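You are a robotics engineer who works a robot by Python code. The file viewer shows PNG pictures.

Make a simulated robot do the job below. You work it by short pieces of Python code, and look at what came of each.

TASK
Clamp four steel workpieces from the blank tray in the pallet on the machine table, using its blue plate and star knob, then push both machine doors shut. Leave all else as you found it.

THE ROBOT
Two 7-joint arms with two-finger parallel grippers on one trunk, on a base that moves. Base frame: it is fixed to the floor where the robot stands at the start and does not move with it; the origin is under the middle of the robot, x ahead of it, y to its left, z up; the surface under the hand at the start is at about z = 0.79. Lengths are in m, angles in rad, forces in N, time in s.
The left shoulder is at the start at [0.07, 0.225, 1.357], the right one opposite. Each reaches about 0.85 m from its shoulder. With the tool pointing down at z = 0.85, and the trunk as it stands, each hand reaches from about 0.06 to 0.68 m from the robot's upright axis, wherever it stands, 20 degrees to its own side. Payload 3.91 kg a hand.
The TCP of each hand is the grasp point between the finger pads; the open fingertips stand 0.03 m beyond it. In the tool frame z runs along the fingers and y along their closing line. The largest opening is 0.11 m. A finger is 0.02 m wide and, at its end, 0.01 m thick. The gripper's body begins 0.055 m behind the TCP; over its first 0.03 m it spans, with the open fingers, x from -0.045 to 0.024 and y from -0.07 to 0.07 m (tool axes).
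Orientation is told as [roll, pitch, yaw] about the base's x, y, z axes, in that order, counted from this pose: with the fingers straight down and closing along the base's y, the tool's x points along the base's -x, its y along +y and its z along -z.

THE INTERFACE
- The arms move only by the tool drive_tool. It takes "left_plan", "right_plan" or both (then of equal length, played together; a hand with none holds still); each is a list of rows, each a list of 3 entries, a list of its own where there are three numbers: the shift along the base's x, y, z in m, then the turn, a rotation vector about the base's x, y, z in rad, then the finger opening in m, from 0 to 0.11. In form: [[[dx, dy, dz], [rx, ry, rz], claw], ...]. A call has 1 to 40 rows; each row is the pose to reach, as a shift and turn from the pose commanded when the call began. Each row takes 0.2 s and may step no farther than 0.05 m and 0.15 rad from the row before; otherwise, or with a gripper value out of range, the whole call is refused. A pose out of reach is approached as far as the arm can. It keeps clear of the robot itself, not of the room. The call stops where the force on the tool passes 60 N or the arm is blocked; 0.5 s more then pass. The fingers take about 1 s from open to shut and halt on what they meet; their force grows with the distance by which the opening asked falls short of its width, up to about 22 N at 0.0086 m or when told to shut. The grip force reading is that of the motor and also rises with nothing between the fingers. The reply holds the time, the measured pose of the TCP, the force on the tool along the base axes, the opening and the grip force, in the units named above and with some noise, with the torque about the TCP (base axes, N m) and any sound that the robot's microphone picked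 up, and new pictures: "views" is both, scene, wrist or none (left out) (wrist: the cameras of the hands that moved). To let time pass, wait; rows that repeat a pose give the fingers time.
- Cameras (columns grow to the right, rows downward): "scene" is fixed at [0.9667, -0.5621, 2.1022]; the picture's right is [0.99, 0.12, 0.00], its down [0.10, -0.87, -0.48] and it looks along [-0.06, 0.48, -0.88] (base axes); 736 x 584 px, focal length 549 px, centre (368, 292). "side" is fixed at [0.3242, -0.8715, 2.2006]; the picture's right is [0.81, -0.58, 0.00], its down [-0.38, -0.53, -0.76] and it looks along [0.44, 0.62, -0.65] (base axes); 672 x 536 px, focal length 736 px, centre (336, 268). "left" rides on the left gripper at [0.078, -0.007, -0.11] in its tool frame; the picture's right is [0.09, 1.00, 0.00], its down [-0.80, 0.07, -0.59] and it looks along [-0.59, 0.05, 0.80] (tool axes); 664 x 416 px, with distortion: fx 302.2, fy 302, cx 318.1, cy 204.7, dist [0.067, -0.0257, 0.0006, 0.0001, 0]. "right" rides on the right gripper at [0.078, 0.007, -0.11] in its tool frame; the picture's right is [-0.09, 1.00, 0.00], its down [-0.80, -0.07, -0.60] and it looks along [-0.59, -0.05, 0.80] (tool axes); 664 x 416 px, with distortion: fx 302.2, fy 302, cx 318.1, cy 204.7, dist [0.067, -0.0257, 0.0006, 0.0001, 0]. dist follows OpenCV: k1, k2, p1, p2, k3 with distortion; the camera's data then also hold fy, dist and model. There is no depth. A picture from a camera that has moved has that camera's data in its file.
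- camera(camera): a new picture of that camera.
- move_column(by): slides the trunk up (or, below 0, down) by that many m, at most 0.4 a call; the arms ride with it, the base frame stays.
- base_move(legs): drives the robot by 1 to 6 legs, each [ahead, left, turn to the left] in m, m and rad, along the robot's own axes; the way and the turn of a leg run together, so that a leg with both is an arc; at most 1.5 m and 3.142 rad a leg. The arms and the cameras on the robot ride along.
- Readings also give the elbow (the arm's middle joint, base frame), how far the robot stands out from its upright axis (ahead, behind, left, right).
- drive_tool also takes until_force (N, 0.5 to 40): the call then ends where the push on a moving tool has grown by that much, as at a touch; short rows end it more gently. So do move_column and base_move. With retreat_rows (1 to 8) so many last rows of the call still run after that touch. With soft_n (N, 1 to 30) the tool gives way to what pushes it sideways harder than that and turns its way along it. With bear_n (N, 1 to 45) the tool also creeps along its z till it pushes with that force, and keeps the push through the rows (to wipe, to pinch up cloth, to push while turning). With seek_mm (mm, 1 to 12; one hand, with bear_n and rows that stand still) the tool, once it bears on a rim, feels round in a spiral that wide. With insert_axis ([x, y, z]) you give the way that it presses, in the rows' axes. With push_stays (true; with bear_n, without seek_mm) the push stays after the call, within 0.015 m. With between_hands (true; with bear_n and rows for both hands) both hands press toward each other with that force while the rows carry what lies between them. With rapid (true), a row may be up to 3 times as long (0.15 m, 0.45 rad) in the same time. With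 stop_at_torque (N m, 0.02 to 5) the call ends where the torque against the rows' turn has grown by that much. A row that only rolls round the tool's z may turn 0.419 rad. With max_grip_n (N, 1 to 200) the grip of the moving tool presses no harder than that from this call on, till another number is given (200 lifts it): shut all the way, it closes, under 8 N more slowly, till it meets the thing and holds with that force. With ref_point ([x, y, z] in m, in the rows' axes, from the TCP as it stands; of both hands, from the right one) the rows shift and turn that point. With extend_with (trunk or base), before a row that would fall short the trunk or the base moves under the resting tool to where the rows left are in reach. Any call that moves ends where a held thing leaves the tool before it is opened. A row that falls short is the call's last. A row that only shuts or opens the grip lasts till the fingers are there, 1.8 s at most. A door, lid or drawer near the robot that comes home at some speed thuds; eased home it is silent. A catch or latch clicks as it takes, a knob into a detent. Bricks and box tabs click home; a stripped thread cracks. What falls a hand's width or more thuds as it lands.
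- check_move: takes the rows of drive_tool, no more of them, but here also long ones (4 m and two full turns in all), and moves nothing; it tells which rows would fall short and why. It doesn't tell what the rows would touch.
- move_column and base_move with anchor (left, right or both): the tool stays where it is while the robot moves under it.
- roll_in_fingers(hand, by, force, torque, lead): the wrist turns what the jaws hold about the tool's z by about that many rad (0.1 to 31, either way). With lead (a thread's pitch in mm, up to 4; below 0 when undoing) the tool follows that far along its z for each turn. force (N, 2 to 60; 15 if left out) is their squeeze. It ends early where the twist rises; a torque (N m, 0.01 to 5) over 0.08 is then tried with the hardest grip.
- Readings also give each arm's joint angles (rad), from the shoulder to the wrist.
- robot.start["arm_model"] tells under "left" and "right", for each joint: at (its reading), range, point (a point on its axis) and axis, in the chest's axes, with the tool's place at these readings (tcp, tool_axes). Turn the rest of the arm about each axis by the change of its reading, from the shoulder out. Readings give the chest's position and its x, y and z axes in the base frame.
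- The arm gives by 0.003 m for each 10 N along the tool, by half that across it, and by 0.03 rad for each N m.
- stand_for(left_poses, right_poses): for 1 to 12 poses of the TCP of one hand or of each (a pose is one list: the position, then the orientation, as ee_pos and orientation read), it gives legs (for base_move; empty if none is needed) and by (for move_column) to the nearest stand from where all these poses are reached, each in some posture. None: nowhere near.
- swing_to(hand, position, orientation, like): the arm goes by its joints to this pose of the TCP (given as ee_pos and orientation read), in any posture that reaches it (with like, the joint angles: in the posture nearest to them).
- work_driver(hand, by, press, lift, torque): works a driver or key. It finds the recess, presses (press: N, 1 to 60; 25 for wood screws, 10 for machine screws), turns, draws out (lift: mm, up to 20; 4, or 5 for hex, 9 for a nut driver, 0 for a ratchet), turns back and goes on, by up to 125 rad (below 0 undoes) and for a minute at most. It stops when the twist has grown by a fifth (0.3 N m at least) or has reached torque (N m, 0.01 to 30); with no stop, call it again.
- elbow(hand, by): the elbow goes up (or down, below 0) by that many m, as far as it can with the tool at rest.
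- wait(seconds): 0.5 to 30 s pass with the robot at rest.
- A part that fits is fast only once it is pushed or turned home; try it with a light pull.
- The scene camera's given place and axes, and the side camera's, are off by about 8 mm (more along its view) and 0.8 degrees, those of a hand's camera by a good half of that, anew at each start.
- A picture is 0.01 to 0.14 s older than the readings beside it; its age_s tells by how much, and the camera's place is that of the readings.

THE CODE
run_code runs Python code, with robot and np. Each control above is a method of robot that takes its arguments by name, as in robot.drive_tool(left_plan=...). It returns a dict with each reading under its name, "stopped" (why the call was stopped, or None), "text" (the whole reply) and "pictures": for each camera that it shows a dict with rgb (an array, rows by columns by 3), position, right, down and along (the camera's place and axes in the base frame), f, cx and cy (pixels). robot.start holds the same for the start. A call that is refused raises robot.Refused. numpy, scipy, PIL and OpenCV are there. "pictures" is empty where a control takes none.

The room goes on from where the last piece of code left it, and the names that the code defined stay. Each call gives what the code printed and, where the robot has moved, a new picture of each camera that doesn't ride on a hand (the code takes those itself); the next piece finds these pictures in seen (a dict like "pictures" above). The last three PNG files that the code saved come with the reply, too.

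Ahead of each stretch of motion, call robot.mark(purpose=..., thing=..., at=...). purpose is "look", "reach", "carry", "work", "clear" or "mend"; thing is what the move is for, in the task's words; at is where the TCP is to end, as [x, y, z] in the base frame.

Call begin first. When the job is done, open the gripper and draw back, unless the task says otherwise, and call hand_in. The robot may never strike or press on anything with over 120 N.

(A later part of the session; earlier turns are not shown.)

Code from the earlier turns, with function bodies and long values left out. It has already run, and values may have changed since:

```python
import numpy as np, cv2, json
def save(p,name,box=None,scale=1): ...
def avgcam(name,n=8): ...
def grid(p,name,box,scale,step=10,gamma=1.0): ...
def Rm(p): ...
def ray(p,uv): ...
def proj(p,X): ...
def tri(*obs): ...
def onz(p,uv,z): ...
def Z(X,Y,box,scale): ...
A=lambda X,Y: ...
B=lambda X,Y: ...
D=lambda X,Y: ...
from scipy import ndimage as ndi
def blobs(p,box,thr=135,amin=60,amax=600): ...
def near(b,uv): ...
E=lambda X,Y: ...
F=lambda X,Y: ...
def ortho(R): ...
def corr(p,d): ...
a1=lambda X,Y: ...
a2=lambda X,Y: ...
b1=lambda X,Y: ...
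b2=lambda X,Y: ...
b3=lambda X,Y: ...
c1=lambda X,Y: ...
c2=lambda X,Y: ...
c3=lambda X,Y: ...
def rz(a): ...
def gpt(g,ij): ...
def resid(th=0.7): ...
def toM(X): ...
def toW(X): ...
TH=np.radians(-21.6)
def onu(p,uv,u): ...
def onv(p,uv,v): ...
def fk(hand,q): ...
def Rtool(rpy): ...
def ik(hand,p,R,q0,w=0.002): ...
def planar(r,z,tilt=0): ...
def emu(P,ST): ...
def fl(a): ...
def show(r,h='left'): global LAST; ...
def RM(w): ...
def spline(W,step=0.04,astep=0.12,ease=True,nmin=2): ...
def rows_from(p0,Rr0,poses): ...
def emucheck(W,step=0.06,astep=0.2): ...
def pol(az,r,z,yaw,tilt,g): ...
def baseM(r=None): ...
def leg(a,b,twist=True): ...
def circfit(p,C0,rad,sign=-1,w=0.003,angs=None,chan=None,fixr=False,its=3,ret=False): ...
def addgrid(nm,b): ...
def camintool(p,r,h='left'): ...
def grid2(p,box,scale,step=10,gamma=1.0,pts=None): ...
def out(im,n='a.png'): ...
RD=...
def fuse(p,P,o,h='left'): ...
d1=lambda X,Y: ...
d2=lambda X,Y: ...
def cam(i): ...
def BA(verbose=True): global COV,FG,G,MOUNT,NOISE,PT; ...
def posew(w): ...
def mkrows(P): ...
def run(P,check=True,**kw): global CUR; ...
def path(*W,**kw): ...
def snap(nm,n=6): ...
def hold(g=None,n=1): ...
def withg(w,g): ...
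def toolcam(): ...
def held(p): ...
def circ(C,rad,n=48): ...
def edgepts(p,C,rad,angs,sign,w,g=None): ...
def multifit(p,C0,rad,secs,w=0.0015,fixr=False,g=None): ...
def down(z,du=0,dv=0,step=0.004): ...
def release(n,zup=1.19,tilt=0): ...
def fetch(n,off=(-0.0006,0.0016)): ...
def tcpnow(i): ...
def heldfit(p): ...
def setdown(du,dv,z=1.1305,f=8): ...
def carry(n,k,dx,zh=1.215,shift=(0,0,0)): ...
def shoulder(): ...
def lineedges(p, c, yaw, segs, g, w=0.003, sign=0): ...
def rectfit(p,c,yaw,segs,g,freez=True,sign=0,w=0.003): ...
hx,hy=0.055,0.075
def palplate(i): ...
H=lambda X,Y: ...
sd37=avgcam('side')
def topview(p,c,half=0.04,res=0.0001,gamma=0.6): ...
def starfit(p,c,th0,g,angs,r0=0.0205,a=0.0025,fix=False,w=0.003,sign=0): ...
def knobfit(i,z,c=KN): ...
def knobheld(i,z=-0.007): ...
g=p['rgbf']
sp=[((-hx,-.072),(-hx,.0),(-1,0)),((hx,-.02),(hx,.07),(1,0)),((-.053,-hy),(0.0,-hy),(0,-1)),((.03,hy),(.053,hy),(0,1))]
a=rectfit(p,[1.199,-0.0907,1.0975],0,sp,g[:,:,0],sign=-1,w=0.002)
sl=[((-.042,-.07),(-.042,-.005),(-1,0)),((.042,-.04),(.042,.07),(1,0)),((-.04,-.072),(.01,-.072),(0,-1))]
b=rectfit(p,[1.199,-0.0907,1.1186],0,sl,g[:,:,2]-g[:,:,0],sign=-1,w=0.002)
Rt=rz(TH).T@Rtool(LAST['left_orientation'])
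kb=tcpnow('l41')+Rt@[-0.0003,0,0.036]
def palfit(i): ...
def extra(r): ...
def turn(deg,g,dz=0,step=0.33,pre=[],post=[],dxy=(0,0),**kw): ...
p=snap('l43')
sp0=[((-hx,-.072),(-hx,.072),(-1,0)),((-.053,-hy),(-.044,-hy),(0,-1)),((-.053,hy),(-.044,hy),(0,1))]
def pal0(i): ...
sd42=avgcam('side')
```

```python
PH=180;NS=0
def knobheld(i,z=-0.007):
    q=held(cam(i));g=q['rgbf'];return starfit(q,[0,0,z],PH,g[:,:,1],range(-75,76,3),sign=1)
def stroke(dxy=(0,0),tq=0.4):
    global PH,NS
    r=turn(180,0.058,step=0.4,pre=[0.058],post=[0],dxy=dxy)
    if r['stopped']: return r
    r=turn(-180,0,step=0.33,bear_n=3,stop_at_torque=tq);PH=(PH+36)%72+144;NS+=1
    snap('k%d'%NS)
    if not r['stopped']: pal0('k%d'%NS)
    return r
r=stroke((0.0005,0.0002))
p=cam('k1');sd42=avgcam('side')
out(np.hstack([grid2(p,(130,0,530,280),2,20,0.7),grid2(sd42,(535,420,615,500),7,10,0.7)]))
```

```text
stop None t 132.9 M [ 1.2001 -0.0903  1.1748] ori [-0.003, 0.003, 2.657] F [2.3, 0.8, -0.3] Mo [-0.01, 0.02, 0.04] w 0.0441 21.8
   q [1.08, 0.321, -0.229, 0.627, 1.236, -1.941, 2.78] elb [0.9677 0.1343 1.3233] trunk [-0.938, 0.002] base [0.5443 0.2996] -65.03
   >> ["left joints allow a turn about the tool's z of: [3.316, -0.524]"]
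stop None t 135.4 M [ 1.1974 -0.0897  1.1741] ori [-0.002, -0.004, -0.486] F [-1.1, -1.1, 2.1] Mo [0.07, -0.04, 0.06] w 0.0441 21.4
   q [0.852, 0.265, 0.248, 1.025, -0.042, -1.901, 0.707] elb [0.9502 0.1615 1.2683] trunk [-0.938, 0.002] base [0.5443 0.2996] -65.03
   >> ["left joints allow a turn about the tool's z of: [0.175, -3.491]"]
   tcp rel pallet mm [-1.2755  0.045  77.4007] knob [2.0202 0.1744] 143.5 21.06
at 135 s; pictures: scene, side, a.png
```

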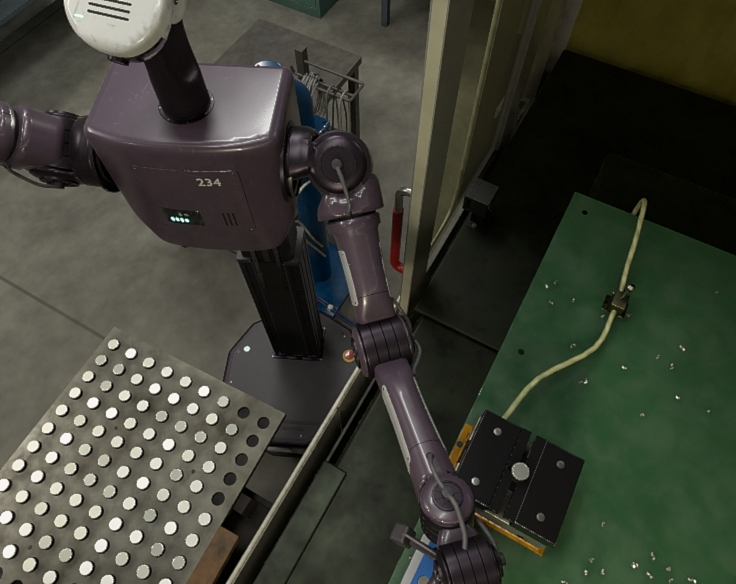

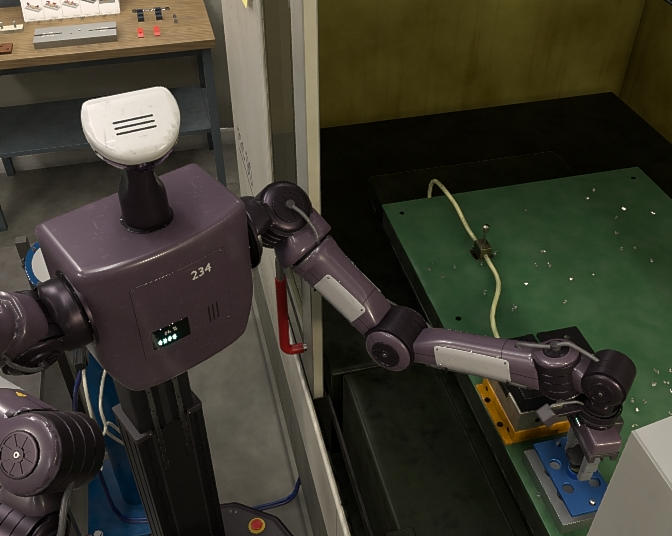

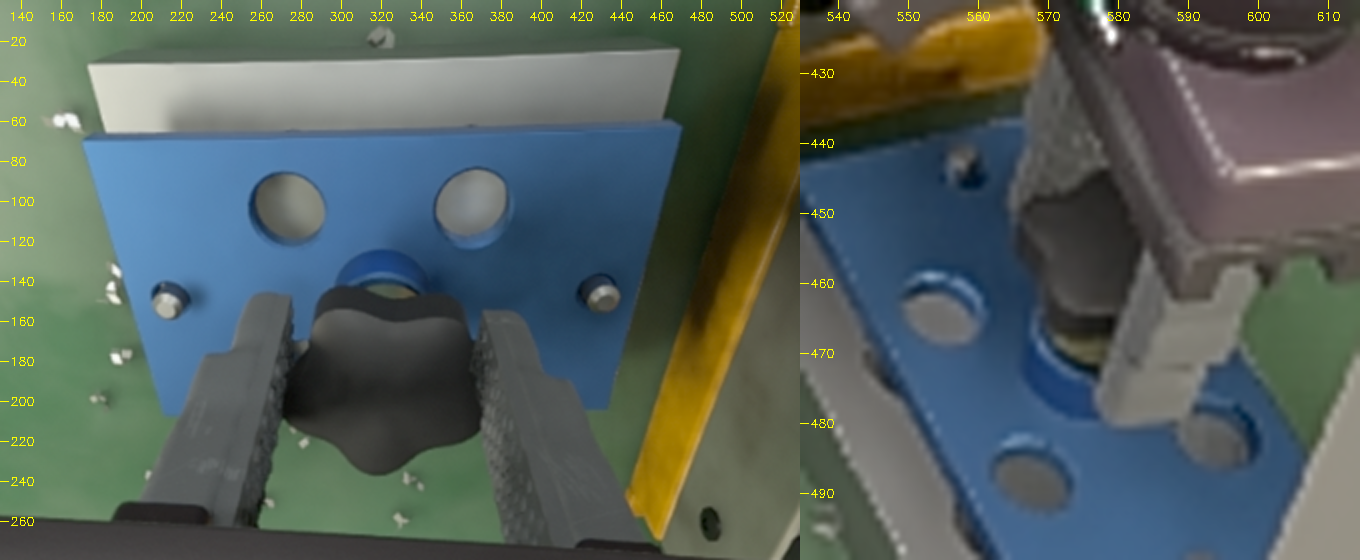

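```python
def stroke(dxy=(0,0),tq=0.4):
    global PH,NS
    r=turn(180,0.058,dz=0.0007,step=0.4,pre=[0.058],post=[0],dxy=dxy)
    if r['stopped']: return r
    r=turn(-180,0,step=0.33,bear_n=3,stop_at_torque=tq);PH=(PH+36)%72+144;NS+=1
    snap('k%d'%NS)
    if not r['stopped']:
        rel,k=pal0('k%d'%NS);print('   KNOB rim over pallet',round(rel[2]*1e3-7+(k[2]*1e3-20.91)/0.19,2))
    return r
for i in range(4):
    r=stroke()
    if r['stopped'] or abs(r['left_moment'][2])>0.25 or not 0.041<r['left_width']<0.048: break
p=cam('k%d'%NS);sd42=avgcam('side')
out(np.hstack([grid2(p,(130,0,530,280),2,20,0.7),grid2(sd42,(535,420,615,500),7,10,0.7)]))
```

```text
stop None t 139.3 M [ 1.2004 -0.0911  1.1723] ori [0.0, 0.007, 2.655] F [1.1, 1.4, -0.6] Mo [-0.03, 0.0, 0.02] w 0.0441 22.2
   q [1.1, 0.309, -0.222, 0.585, 1.286, -1.918, 2.728] elb [0.9677 0.1294 1.3306] trunk [-0.938, 0.002] base [0.5443 0.2996] -65.03
   >> ["left joints allow a turn about the tool's z of: [3.316, -0.524]"]
stop None t 141.8 M [ 1.1981 -0.0905  1.1714] ori [0.001, 0.004, -0.486] F [0.1, -0.4, 1.9] Mo [0.02, 0.03, 0.04] w 0.0441 21.9
   q [0.852, 0.269, 0.229, 1.018, 0.01, -1.899, 0.667] elb [0.948  0.1608 1.2665] trunk [-0.938, 0.002] base [0.5443 0.2996] -65.03
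   >> ["left joints allow a turn about the tool's z of: [0.175, -3.491]"]
   tcp rel pallet mm [-0.972   0.1106 74.9231] knob [2.787  0.0805] 178.3 21.52
   KNOB rim over pallet 71.14
stop None t 145.8 M [ 1.1993 -0.0908  1.1699] ori [-0.004, -0.002, 2.658] F [1.1, 2.5, 1.5] Mo [0.05, -0.02, -0.02] w 0.0446 22.0
   q [1.126, 0.293, -0.201, 0.532, 1.312, -1.887, 2.693] elb [0.967  0.1242 1.3356] trunk [-0.938, 0.002] base [0.5443 0.2996] -65.03
   >> ["left joints allow a turn about the tool's z of: [3.316, -0.524]"]
stop None t 148.3 M [ 1.1992 -0.0908  1.1691] ori [-0.003, -0.004, -0.489] F [0.8, -3.3, 4.0] Mo [0.07, 0.02, 0.06] w 0.0446 21.7
   q [0.841, 0.271, 0.211, 1.028, 0.065, -1.894, 0.621] elb [0.9506 0.1626 1.265 ] trunk [-0.938, 0.002] base [0.5443 0.2996] -65.03
   >> ["left joints allow a turn about the tool's z of: [0.175, -3.665]"]
   tcp rel pallet mm [-1.0752 -0.2237 72.9276] knob [1.3264 0.056 ] 152.6 21.16
   KNOB rim over pallet 67.26
stop None t 152.9 M [ 1.1998 -0.09    1.1682] ori [-0.001, 0.001, 2.662] F [1.0, -0.2, -0.7] Mo [0.01, -0.01, 0.03] w 0.0444 22.3
   q [1.145, 0.283, -0.185, 0.494, 1.358, -1.862, 2.646] elb [0.9653 0.1184 1.3416] trunk [-0.937, 0.003] base [0.5443 0.2996] -65.03
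   >> ["left joints allow a turn about the tool's z of: [3.316, -0.524]"]
stop None t 155.4 M [ 1.1978 -0.0896  1.1666] ori [0.0, 0.001, -0.489] F [0.8, -1.5, 4.0] Mo [0.03, 0.03, 0.04] w 0.0444 21.6
   q [0.845, 0.276, 0.19, 1.016, 0.12, -1.89, 0.579] elb [0.9504 0.1628 1.2643] trunk [-0.937, 0.003] base [0.5443 0.2996] -65.03
   >> ["left joints allow a turn about the tool's z of: [0.0, -3.665]"]
   tcp rel pallet mm [-1.3478  0.3902 70.2093] knob [-6.4791  2.3847] 169.1 24.27
   KNOB rim over pallet 80.88
stop None t 159.5 M [ 1.1993 -0.0887  1.1665] ori [0.001, 0.0, 2.658] F [0.5, 2.2, -0.1] Mo [-0.02, 0.03, -0.05] w 0.0444 22.4
   q [1.159, 0.269, -0.148, 0.464, 1.375, -1.819, 2.616] elb [0.9634 0.1175 1.348 ] trunk [-0.936, 0.004] base [0.5443 0.2996] -65.03
   >> ["left joints allow a turn about the tool's z of: [3.142, -0.524]"]
stop None t 161.9 M [ 1.1992 -0.0903  1.1648] ori [0.003, 0.002, -0.48] F [0.0, -4.1, 1.9] Mo [-0.04, 0.06, 0.02] w 0.0444 21.9
   q [0.843, 0.279, 0.169, 1.011, 0.176, -1.888, 0.543] elb [0.9511 0.1627 1.2663] trunk [-0.936, 0.004] base [0.5443 0.2996] -65.03
   >> ["left joints allow a turn about the tool's z of: [0.0, -3.665]"]
   tcp rel pallet mm [-0.7411 -0.298  67.9649] knob [ 2.7297 -0.5001] 149.0 19.29
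   KNOB rim over pallet 52.45
at 162 s; pictures: scene, side, a.png
```

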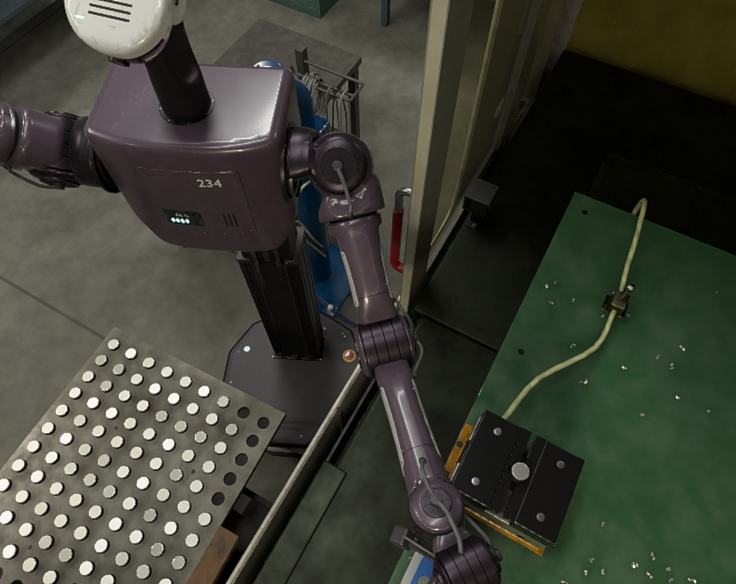

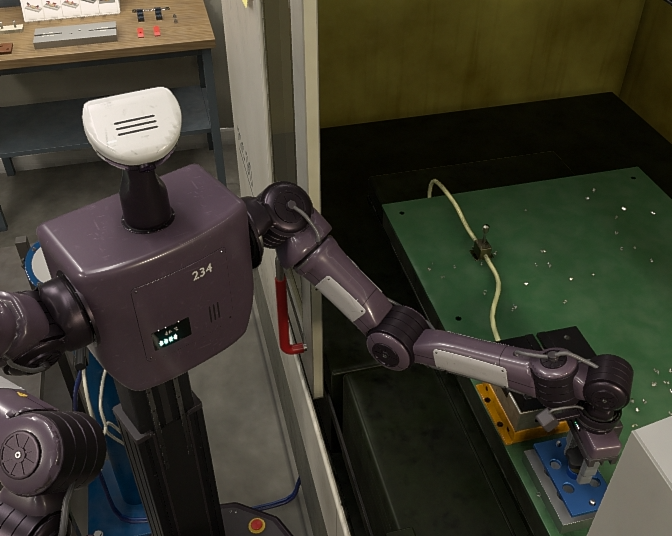

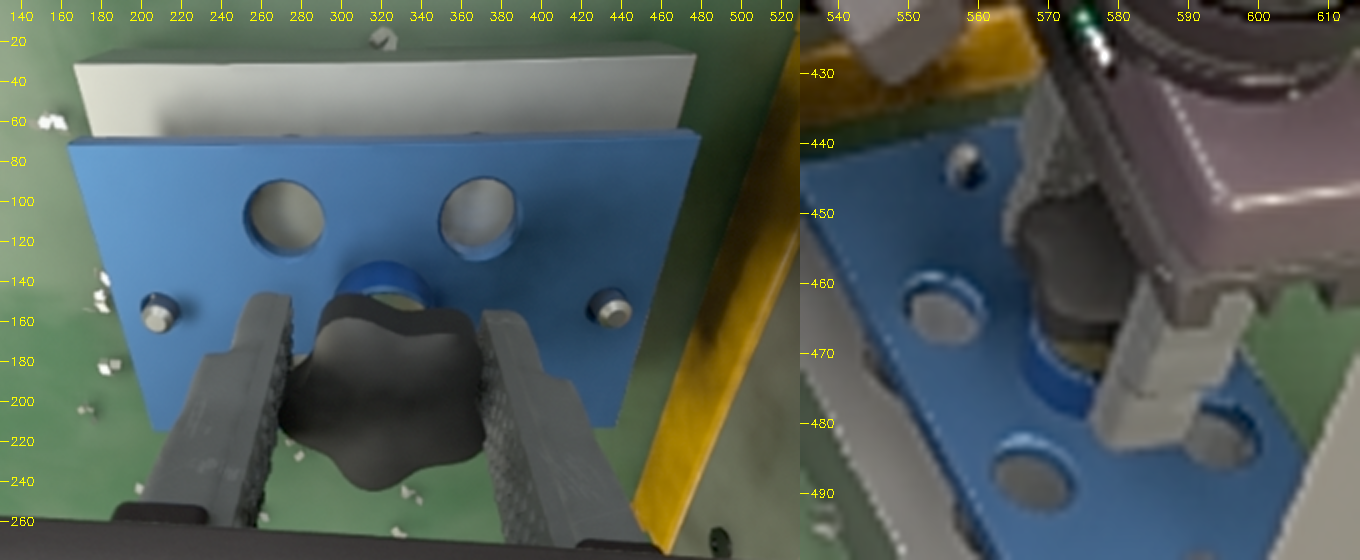

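```python
def knobz(i):
    p=cam(i);a=rectfit(p,[1.199,-0.0907,1.097],0,sp0,p['rgbf'][:,:,0],sign=-1,w=0.003)[0];g=p['rgbf'][:,:,1];best=None
    gx=ndi.gaussian_gradient_magnitude(g,0.8);yaw=np.degrees(RD[i][1][2]-TH);an=np.radians(np.arange(-70,71,3)+yaw)
    for dz in np.arange(0.06,0.077,0.0002):
        for ph in np.arange(0,72,1.):
            rr=0.0209+0.00265*np.cos(5*(an-np.radians(ph+yaw)));uv=proj(p,toW(a+np.c_[rr*np.cos(an),rr*np.sin(an),0*an+dz]))
            s=ndi.map_coordinates(gx,[uv[:,1],uv[:,0]],order=1).mean()
            if best is None or s>best[0]: best=(s,dz,ph)
    return np.array(best)
for i in ['l43']+['k%d'%k for k in range(1,NS+1)]: print(i,knobz(i))
```

```text
l43 [17.9138  0.072  35.    ]
k1 [19.922   0.0712 71.    ]
k2 [18.6156  0.0704 34.    ]
k3 [20.4428  0.0696 70.    ]
k4 [20.1026  0.069  32.    ]
k5 [20.7047  0.0682 67.    ]
at 162 s; pictures: none, as the robot has not moved
```

```python
def stroke(deg=144,dxy=(0,0),tq=0.3,dz=0.0016):
    global NS
    r=turn(deg,0.058,dz=dz,step=0.4,pre=[0.058],post=[0],dxy=dxy)
    if r['stopped']: return r
    r=turn(-deg,0,step=0.3,bear_n=3,stop_at_torque=tq);NS+=1
    snap('k%d'%NS)
    if not r['stopped']: print('   KNOB',knobz('k%d'%NS))
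    return r
for i in range(7):
    r=stroke(139,dxy=(0.0005,-0.0005),dz=0.004) if i==0 else stroke(143)
    if r['stopped'] or abs(r['left_moment'][2])>0.25 or not 0.041<r['left_width']<0.048: break
p=cam('k%d'%NS);sd42=avgcam('side')
out(np.hstack([grid2(p,(130,0,530,280),2,20,0.7),grid2(sd42,(535,420,615,500),7,10,0.7)]))
```

```text
stop None t 167.4 M [ 1.1988 -0.0905  1.1673] ori [0.002, 0.002, 1.946] F [0.7, -2.9, 0.1] Mo [-0.06, 0.01, -0.02] w 0.0449 21.3
   q [1.052, 0.318, -0.199, 0.654, 1.22, -1.923, 2.086] elb [0.9681 0.136  1.3193] trunk [-0.937, 0.003] base [0.5444 0.2997] -65.03
   >> ["left joints allow a turn about the tool's z of: [2.443, -1.222]"]
stop None t 169.6 M [ 1.1985 -0.0906  1.1656] ori [0.002, 0.0, -0.479] F [-0.1, -3.1, 2.0] Mo [0.07, 0.04, 0.04] w 0.0449 21.8
   q [0.845, 0.283, 0.159, 1.011, 0.204, -1.89, 0.524] elb [0.9527 0.1625 1.2673] trunk [-0.937, 0.003] base [0.5443 0.2996] -65.03
   >> ["left joints allow a turn about the tool's z of: [0.0, -3.665]"]
   KNOB [19.7925  0.0676  0.    ]
stop None t 173.1 M [ 1.1978 -0.0898  1.1644] ori [0.001, 0.001, 2.014] F [-0.6, 0.6, 0.0] Mo [-0.02, -0.02, 0.05] w 0.0451 21.8
   q [1.075, 0.304, -0.183, 0.607, 1.251, -1.895, 2.114] elb [0.9642 0.1299 1.3241] trunk [-0.937, 0.003] base [0.5443 0.2996] -65.03
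   >> ["left joints allow a turn about the tool's z of: [2.443, -1.047]"]
stop None t 175.3 M [ 1.1991 -0.0893  1.1652] ori [0.004, 0.002, -0.482] F [1.5, -5.0, 3.4] Mo [0.09, -0.06, 0.03] w 0.0451 22.3
   q [0.845, 0.283, 0.157, 1.005, 0.218, -1.888, 0.508] elb [0.9522 0.1638 1.2657] trunk [-0.937, 0.003] base [0.5443 0.2996] -65.03
   >> ["left joints allow a turn about the tool's z of: [0.0, -3.665]"]
   KNOB [20.1447  0.067   0.    ]
stop None t 179.7 M [ 1.1986 -0.0917  1.1645] ori [0.0, 0.002, 2.016] F [2.2, 0.8, 2.0] Mo [-0.03, 0.01, 0.0] w 0.0447 22.1
   q [1.086, 0.297, -0.176, 0.588, 1.264, -1.88, 2.101] elb [0.9665 0.1309 1.3243] trunk [-0.937, 0.003] base [0.5443 0.2996] -65.03
   >> ["left joints allow a turn about the tool's z of: [2.443, -1.047]"]
stop stopped in row 9 (left hand): the torque grew by the amount asked; the commanded pose is now the measured one t 182.0 M [ 1.1981 -0.0889  1.1637] ori [-0.001, 0.001, -0.099] F [-1.0, 1.2, -0.5] Mo [-0.08, 0.0, -0.18] w 0.0433 18.9
   q [0.853, 0.295, 0.089, 0.984, 0.412, -1.89, 0.74] elb [0.9545 0.1653 1.2713] trunk [-0.937, 0.003] base [0.5443 0.2997] -65.03
   >> ["left joints allow a turn about the tool's z of: [0.349, -3.142]", 'stopped in row 9 (left hand): the torque grew by the amount asked; the commanded pose is now the measured one']
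at 182 s; pictures: scene, side, a.png
```

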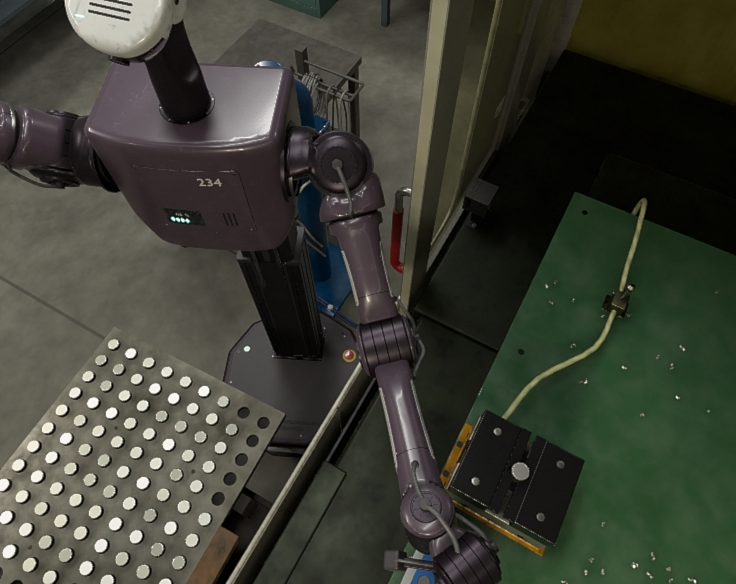

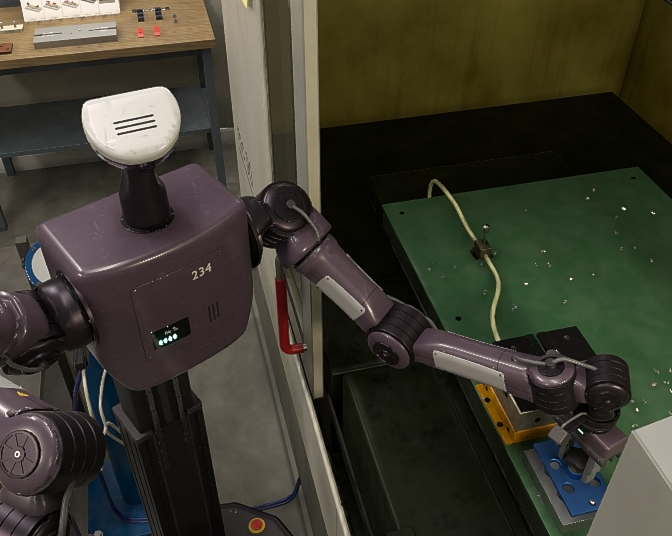

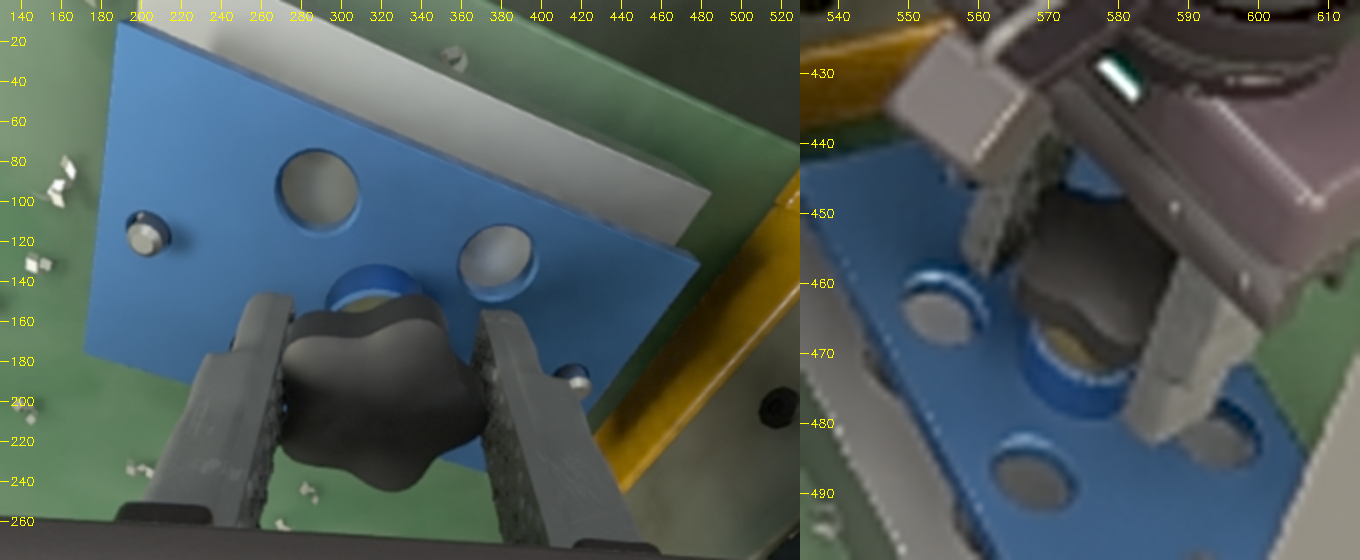

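```python
def knobang(i):
    p=cam(i);a=rectfit(p,[1.199,-0.0907,1.097],0,sp0,p['rgbf'][:,:,0],sign=-1,w=0.003,freez=False);g=p['rgbf'][:,:,1]
    gx=ndi.gaussian_gradient_magnitude(g,0.8);yaw=np.degrees(RD[i][1][2]-TH);an=np.radians(np.arange(-70,71,3)+yaw);best=None
    c=tcpnow(i);c[2]=1.1635
    for du in np.arange(-0.003,0.0031,0.0005):
      for dv in np.arange(-0.003,0.0031,0.0005):
        for ph in np.arange(0,72,2.):
            rr=0.0209+0.00265*np.cos(5*(an-np.radians(ph)));uv=proj(p,toW(c+[du,dv,0]+np.c_[rr*np.cos(an),rr*np.sin(an),0*an]))
            s=ndi.map_coordinates(gx,[uv[:,1],uv[:,0]],order=1).mean()
            if best is None or s>best[0]: best=(s,du,dv,ph)
    k=starfit(p,c+[best[1],best[2],0],best[3],g,np.degrees(an),sign=1,r0=0.0209,a=0.00265,w=0.001)
    return round(k[1]%72,1),k[0][:2],round(k[2]*1e3,2),round(k[4]*1e3,3),'yaw',round(yaw,1)
print(knobang('k7'),knobang('k8'))
for j in range(3):
    r=turn(-6,0,step=0.04,stop_at_torque=1.5);NS+=1;snap('k%d'%NS);print('   KNOB',knobang('k%d'%NS))
    if r['stopped'] or abs(r['left_moment'][2])>1.5: break
out(grid2(cam('k%d'%NS),(130,0,530,280),2,20,0.7))
```

```text
(np.float64(66.5), array([ 1.2003, -0.0886]), np.float64(21.08), np.float64(0.033), 'yaw', np.float64(-6.0)) (np.float64(31.9), array([ 1.199, -0.09 ]), np.float64(21.1), np.float64(0.052), 'yaw', np.float64(15.9))
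stop None t 182.9 M [ 1.1979 -0.0889  1.1637] ori [0.001, 0.001, -0.188] F [-2.7, 1.9, -0.5] Mo [-0.1, 0.04, 0.22] w 0.0433 18.6
   q [0.85, 0.293, 0.103, 0.988, 0.372, -1.887, 0.682] elb [0.9553 0.1609 1.2687] trunk [-0.937, 0.003] base [0.5443 0.2996] -65.03
   >> ["left joints allow a turn about the tool's z of: [0.349, -3.316]"]
   KNOB (np.float64(27.5), array([ 1.199, -0.09 ]), np.float64(20.98), np.float64(0.034), 'yaw', np.float64(10.8))
stop None t 183.9 M [ 1.1981 -0.0887  1.1636] ori [0.001, 0.003, -0.289] F [-0.6, 2.1, -0.1] Mo [-0.04, -0.02, 0.32] w 0.0433 18.7
   q [0.846, 0.29, 0.12, 0.995, 0.325, -1.887, 0.616] elb [0.9529 0.1626 1.2684] trunk [-0.937, 0.003] base [0.5443 0.2996] -65.03
   >> ["left joints allow a turn about the tool's z of: [0.175, -3.491]"]
   KNOB (np.float64(22.0), array([ 1.2004, -0.089 ]), np.float64(20.94), np.float64(0.038), 'yaw', np.float64(5.0))
stop None t 184.7 M [ 1.1985 -0.0885  1.1637] ori [0.004, 0.004, -0.388] F [-1.1, 3.1, 0.0] Mo [-0.05, -0.01, 0.41] w 0.0433 18.7
   q [0.846, 0.286, 0.134, 0.995, 0.281, -1.888, 0.553] elb [0.9497 0.1614 1.2657] trunk [-0.937, 0.003] base [0.5443 0.2996] -65.03
   >> ["left joints allow a turn about the tool's z of: [0.0, -3.491]"]
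   KNOB (np.float64(17.2), array([ 1.1998, -0.0891]), np.float64(21.02), np.float64(0.038), 'yaw', np.float64(-0.6))
at 185 s; pictures: scene, side, a.png
```

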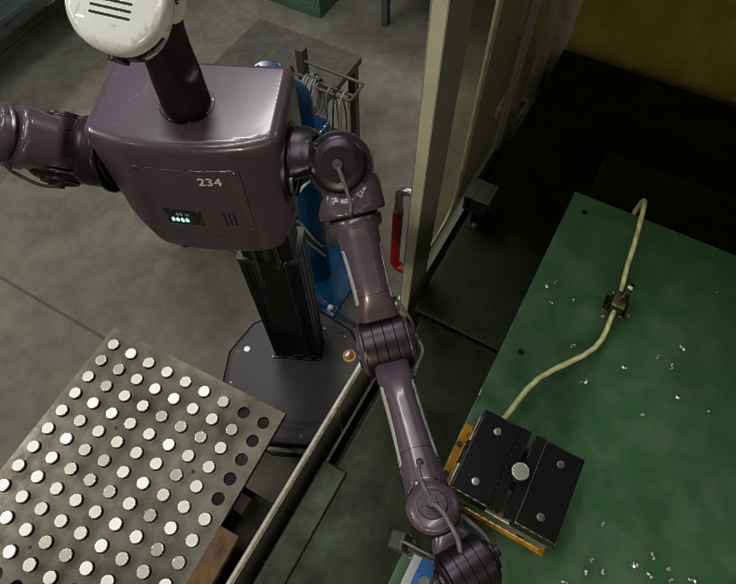

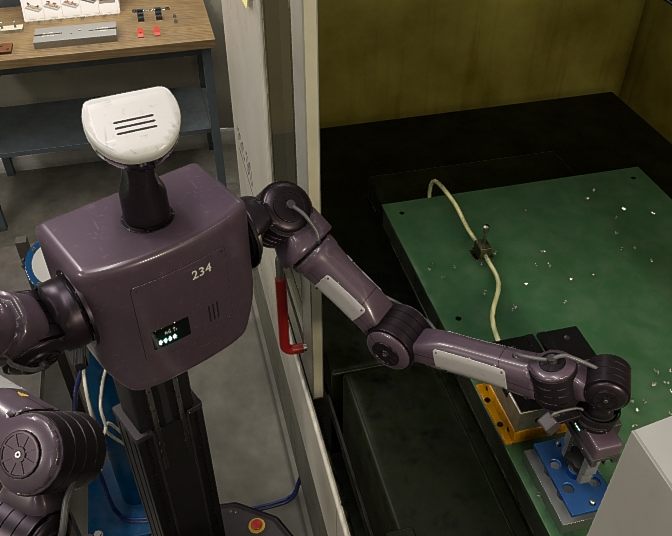

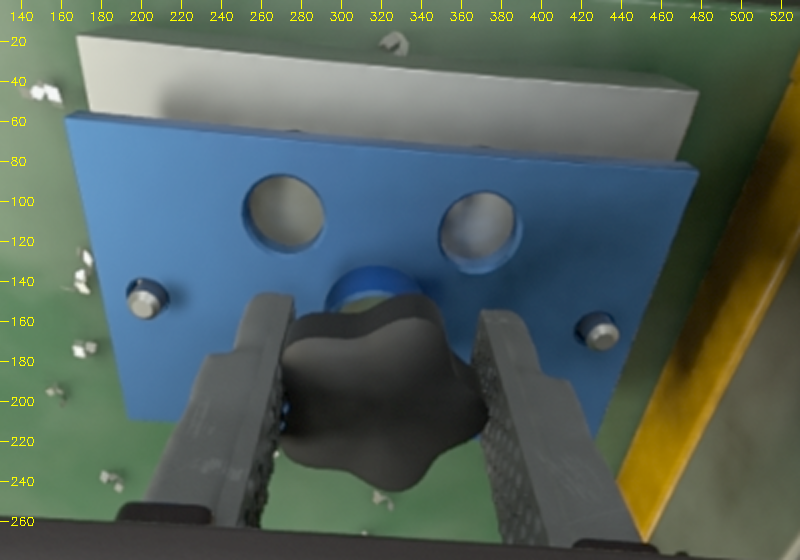

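```python
r=turn(72,0.058,step=0.4,pre=[0.058],post=[0],dxy=(-0.0004,-0.0006))
r=turn(-30,0,step=0.06,stop_at_torque=1.6);NS+=1;snap('k%d'%NS);print('   KNOB',knobang('k%d'%NS))
out(grid2(cam('k%d'%NS),(130,0,530,280),2,20,0.7))
```

```text
stop None t 188.1 M [ 1.1982 -0.0899  1.1635] ori [0.001, -0.003, 0.848] F [0.5, 2.6, -0.1] Mo [-0.04, 0.09, 0.04] w 0.0429 21.9
   q [0.93, 0.318, -0.07, 0.859, 0.822, -1.906, 1.349] elb [0.9627 0.1527 1.2869] trunk [-0.937, 0.003] base [0.5443 0.2996] -65.03
   >> ["left joints allow a turn about the tool's z of: [1.396, -2.269]"]
stop None t 190.6 M [ 1.1971 -0.0919  1.1641] ori [-0.001, -0.004, 0.334] F [3.5, -3.5, 2.4] Mo [0.0, -0.01, 0.31] w 0.0447 22.3
   q [0.885, 0.309, 0.012, 0.935, 0.604, -1.894, 1.021] elb [0.9579 0.1581 1.276 ] trunk [-0.937, 0.003] base [0.5443 0.2996] -65.03
   >> ["left joints allow a turn about the tool's z of: [0.873, -2.793]"]
   KNOB (np.float64(11.1), array([ 1.1981, -0.0901]), np.float64(20.88), np.float64(0.033), 'yaw', np.float64(40.7))
at 191 s; pictures: scene, side, a.png
```

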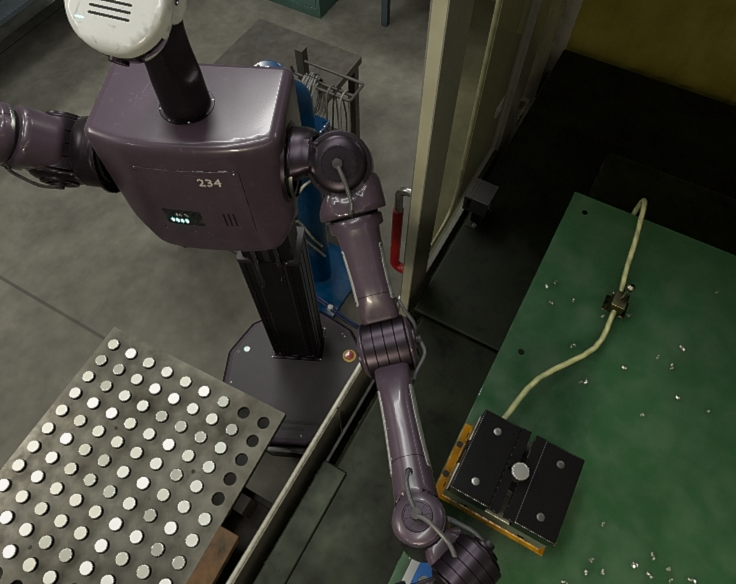

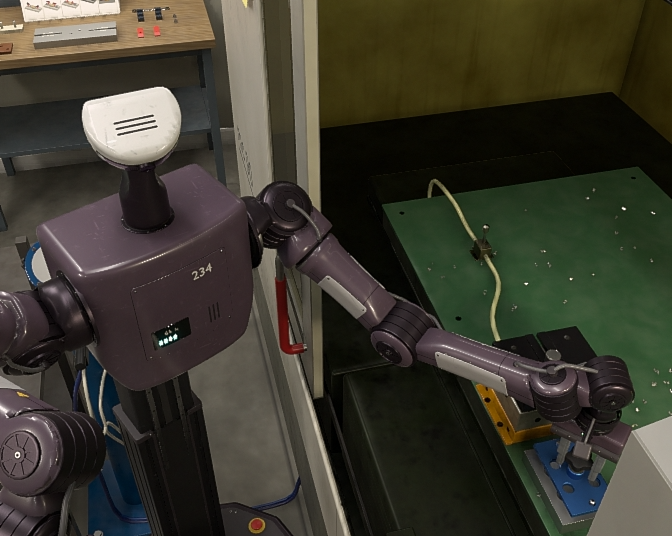

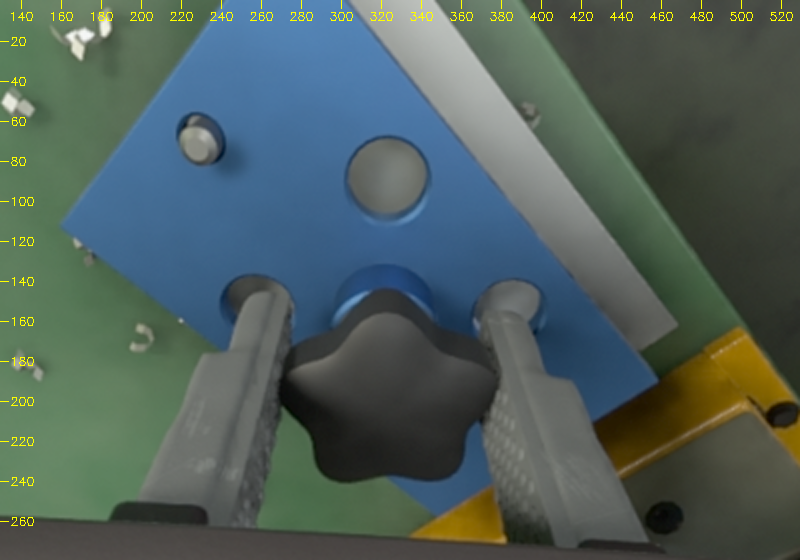

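```python
def ks():
    global NS
    NS+=1;snap('k%d'%NS);print('   KNOB',knobang('k%d'%NS),'F in M',toM(LAST['left_force']))
def palside():
    q=corr(avgcam('side'),MOUNT['side']);s_=[((-hx,-.07),(-hx,.07),(-1,0)),((-.05,-hy),(-0.01,-hy),(0,-1))]
    return rectfit(q,[1.199,-0.0907,1.097],0,s_,q['rgbf'][:,:,0],sign=-1,w=0.005,freez=False)[:2]
print(palside())
fd=np.array([0.72,-0.70])
r=turn(-12,0,step=0.05,dxy=fd*0.004);ks();print(palside())
out(grid2(cam('k%d'%NS),(130,0,530,280),2,20,0.7))
```

```text
Traceback (most recent call last):
  File "code69", line 8, in <module>
    print(palside())
          ~~~~~~~^^
  File "code69", line 7, in palside
    return rectfit(q,[1.199,-0.0907,1.097],0,s_,q['rgbf'][:,:,0],sign=-1,w=0.005,freez=False)[:2]
           ~~~~~~~^^^^^^^^^^^^^^^^^^^^^^^^^^^^^^^^^^^^^^^^^^^^^^^^^^^^^^^^^^^^^^^^^^^^^^^^^^^
  File "code51", line 20, in rectfit
    s=least_squares(f,[*c,np.radians(yaw)],loss='cauchy',f_scale=0.0002,x_scale=0.001);c=s.x[:3].copy();yaw=np.degrees(s.x[3]);w=max(w*0.6,0.001)
  File "code51", line 19, in f
    X=O+rays*((z-O[2])/rays[:,2])[:,None];return ((((X-[x[0],x[1],z])@rz(x[3]))*N).sum(1)-Dd)
                       ~~~~^^^^^
IndexError: too many indices for array: array is 1-dimensional, but 2 were indexed
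at 191 s; pictures: none, as the robot has not moved
```

```python
def palside():
    a=avgcam('side')['rgbf'].mean(2)[490:536,535:590].astype(np.float32);b=sd37['rgbf'].mean(2)[490:536,535:590].astype(np.float32)
    return cv2.phaseCorrelate(b,a,cv2.createHanningWindow(a.shape[::-1],cv2.CV_32F))
print(palside())
fd=np.array([0.72,-0.70])
r=turn(-12,0,step=0.05,dxy=fd*0.004);ks();print(palside())
out(grid2(cam('k%d'%NS),(130,0,530,280),2,20,0.7))
```

```text
((-0.04009058743486804, 0.17660487492256038), 0.786085076795684)
stop None t 192.1 M [ 1.1987 -0.0925  1.164 ] ori [0.002, -0.002, 0.125] F [-2.7, 4.6, 0.2] Mo [0.16, -0.01, 0.35] w 0.0428 22.4
   q [0.885, 0.3, 0.049, 0.934, 0.506, -1.881, 0.888] elb [0.9607 0.1588 1.2749] trunk [-0.937, 0.003] base [0.5443 0.2997] -65.03
   >> ["left joints allow a turn about the tool's z of: [0.524, -2.967]"]
   KNOB (np.float64(11.2), array([ 1.1984, -0.0903]), np.float64(20.93), np.float64(0.032), 'yaw', np.float64(28.8)) F in M [-4.2038  3.283   0.2   ]
((-0.023517149262101356, 0.12387096754827809), 0.8339878314071232)
at 192 s; pictures: scene, side, a.png
```

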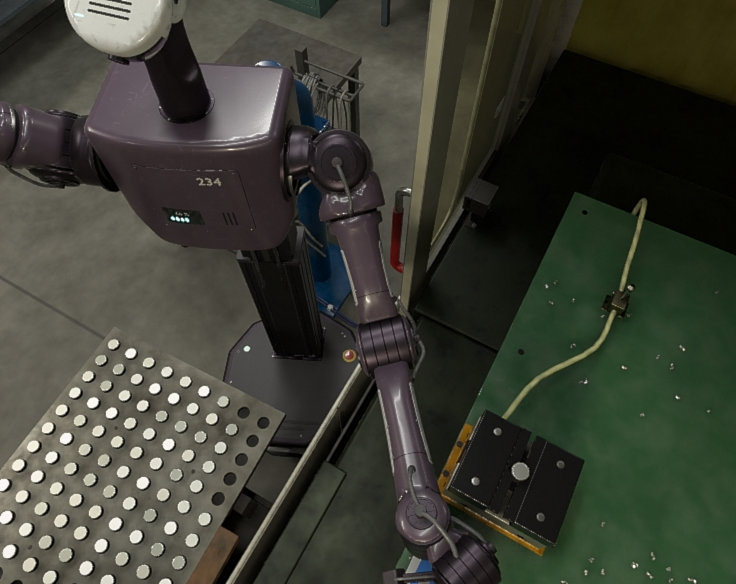

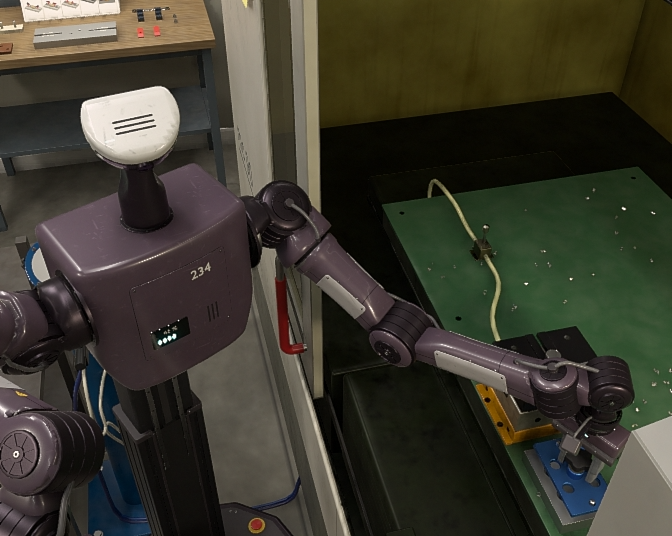

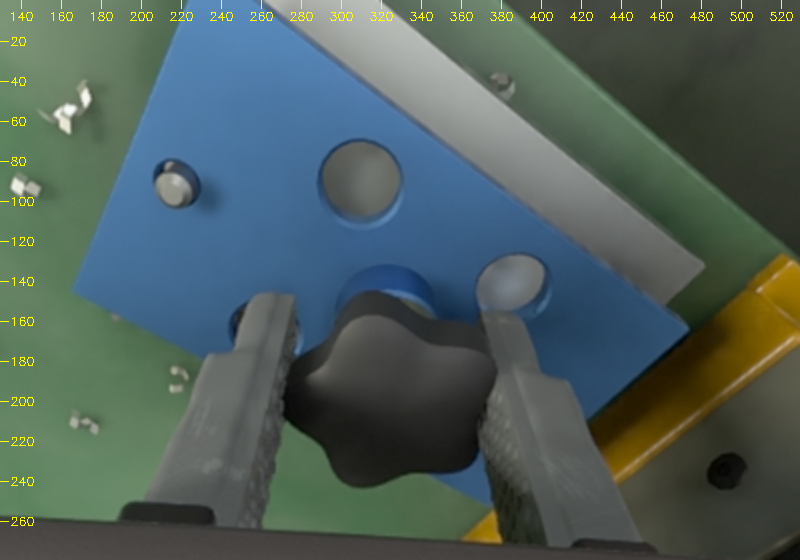

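```python
def pushturn(d,deg):
    D_=toW([d[0],d[1],0]);n=max(1,int(np.ceil(np.linalg.norm(d)/0.003)));m=int(np.ceil(abs(np.radians(deg))/0.04))
    rows=[[fl(D_*i/n),[0,0,0],0] for i in range(1,n+1)]+[[fl(D_),[0,0,float(np.radians(deg)*i/m)],0] for i in range(1,m+1)]
    r=robot.drive_tool(left_plan=rows);show(r);extra(r);return r
r=pushturn(fd*0.008,-7);ks();print(palside())
out(grid2(cam('k%d'%NS),(130,0,530,280),2,20,0.7))
```

```text
stop None t 193.8 M [ 1.2033 -0.097   1.165 ] ori [0.005, 0.003, 0.013] F [-1.6, 9.8, 6.5] Mo [0.14, -0.03, 0.49] w 0.0438 21.8
   q [0.92, 0.293, 0.077, 0.876, 0.442, -1.85, 0.819] elb [0.9582 0.1521 1.2837] trunk [-0.937, 0.003] base [0.5444 0.2995] -65.03
   >> ["left joints allow a turn about the tool's z of: [0.524, -2.967]"]
   KNOB (np.float64(8.5), array([ 1.2053, -0.095 ]), np.float64(21.12), np.float64(0.035), 'yaw', np.float64(22.3)) F in M [-5.0953  8.5228  6.5   ]
((2.6601194762319835, 1.5843381440829845), 0.7142556958728367)
at 194 s; pictures: scene, side, a.png
```

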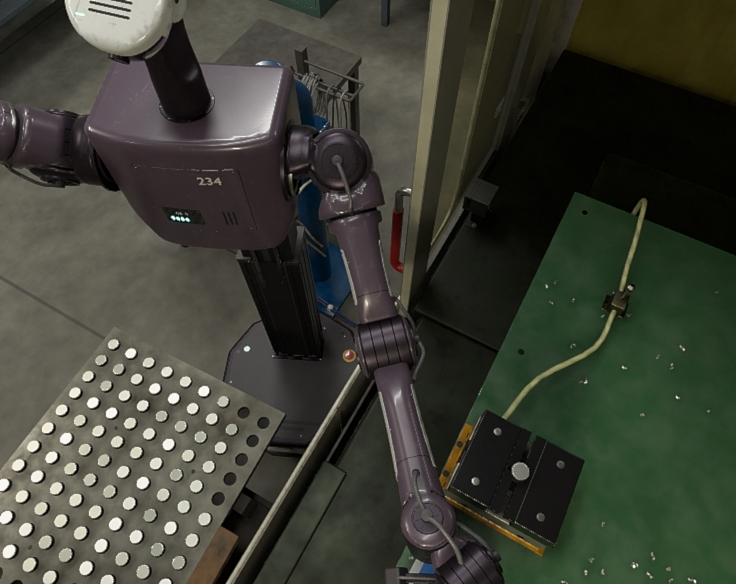

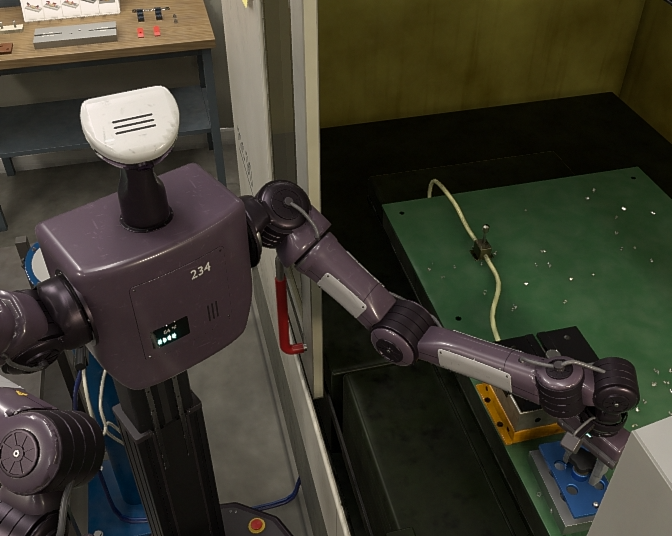

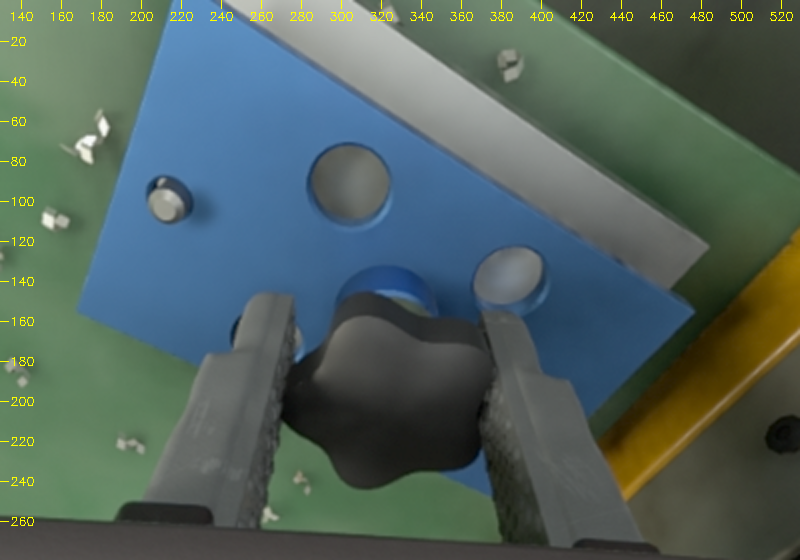

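```python
def palpose(i,c0=None):
    p=cam(i);c=tcpnow(i) if c0 is None else np.array(c0,float);c[2]=1.0965
    s_=[((-hx,-.04),(-hx,.072),(-1,0)),((-.053,hy),(-.042,hy),(0,1))]
    best=None
    for y0 in(-3,-1.5,0,1.5):
        a=rectfit(p,c,y0,s_,p['rgbf'][:,:,0],sign=-1,w=0.004,freez=False)
        if best is None or a[2]<best[2]: best=a
    return best
for k in (NS-2,NS-1,NS): print(palpose('k%d'%k),knobang('k%d'%k)[0])
sdx=avgcam('side');out(np.hstack([grid2(sd37,(510,420,620,536),6,10,0.7),grid2(sdx,(510,420,620,536),6,10,0.7)]))
```

```text
(array([ 1.1985, -0.0897,  1.0965]), np.float64(-0.3644191082141893), np.float64(3.627776954652495e-05), 59) 11.1
(array([ 1.1989, -0.0899,  1.0965]), np.float64(-0.3155240911867641), np.float64(3.3155257149718176e-06), 58) 11.2
(array([ 1.2047, -0.0983,  1.0965]), np.float64(-2.8975880308244193), np.float64(2.863746871917261e-06), 57) 8.5
at 194 s; pictures: a.png
```

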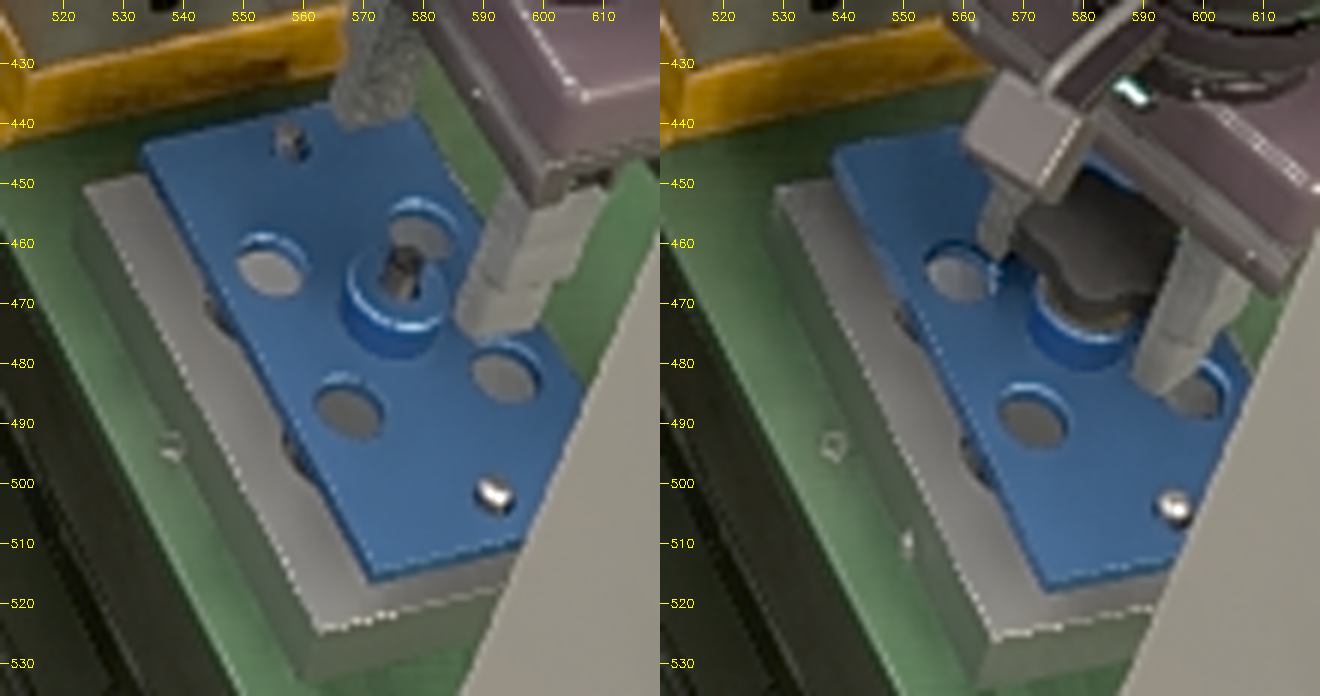

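```python
robot.mark(purpose='mend',thing='pallet, slid 1 cm while tightening',at=fl(toW([1.198,-0.091,1.164])))
r=turn(0.6,0,step=0.002,dxy=np.array([-0.64,0.77])*0.016,dz=0.001);ks();print(palside(),palpose('k%d'%NS))
out(grid2(cam('k%d'%NS),(130,0,530,280),2,20,0.7))
```

```text
stop None t 195.5 M [ 1.1992 -0.0908  1.165 ] ori [-0.001, -0.002, -0.003] F [2.4, -11.7, 0.0] Mo [0.03, 0.06, -0.15] w 0.0435 22.2
   q [0.846, 0.302, 0.072, 1.0, 0.457, -1.902, 0.799] elb [0.9542 0.1629 1.265 ] trunk [-0.937, 0.003] base [0.5443 0.2996] -65.03
   >> ["left joints allow a turn about the tool's z of: [0.524, -3.142]"]
   KNOB (np.float64(7.8), array([ 1.2003, -0.0885]), np.float64(20.98), np.float64(0.034), 'yaw', np.float64(21.4)) F in M [ 6.5385 -9.9949  0.    ]
((-3.161896284752352, -2.1272954616287763), 0.8358517275916205) (array([ 1.2003, -0.088 ,  1.0965]), np.float64(-3.8698277195492055), np.float64(1.6399431624833372e-06), 59)
at 195 s; pictures: scene, side, a.png
```

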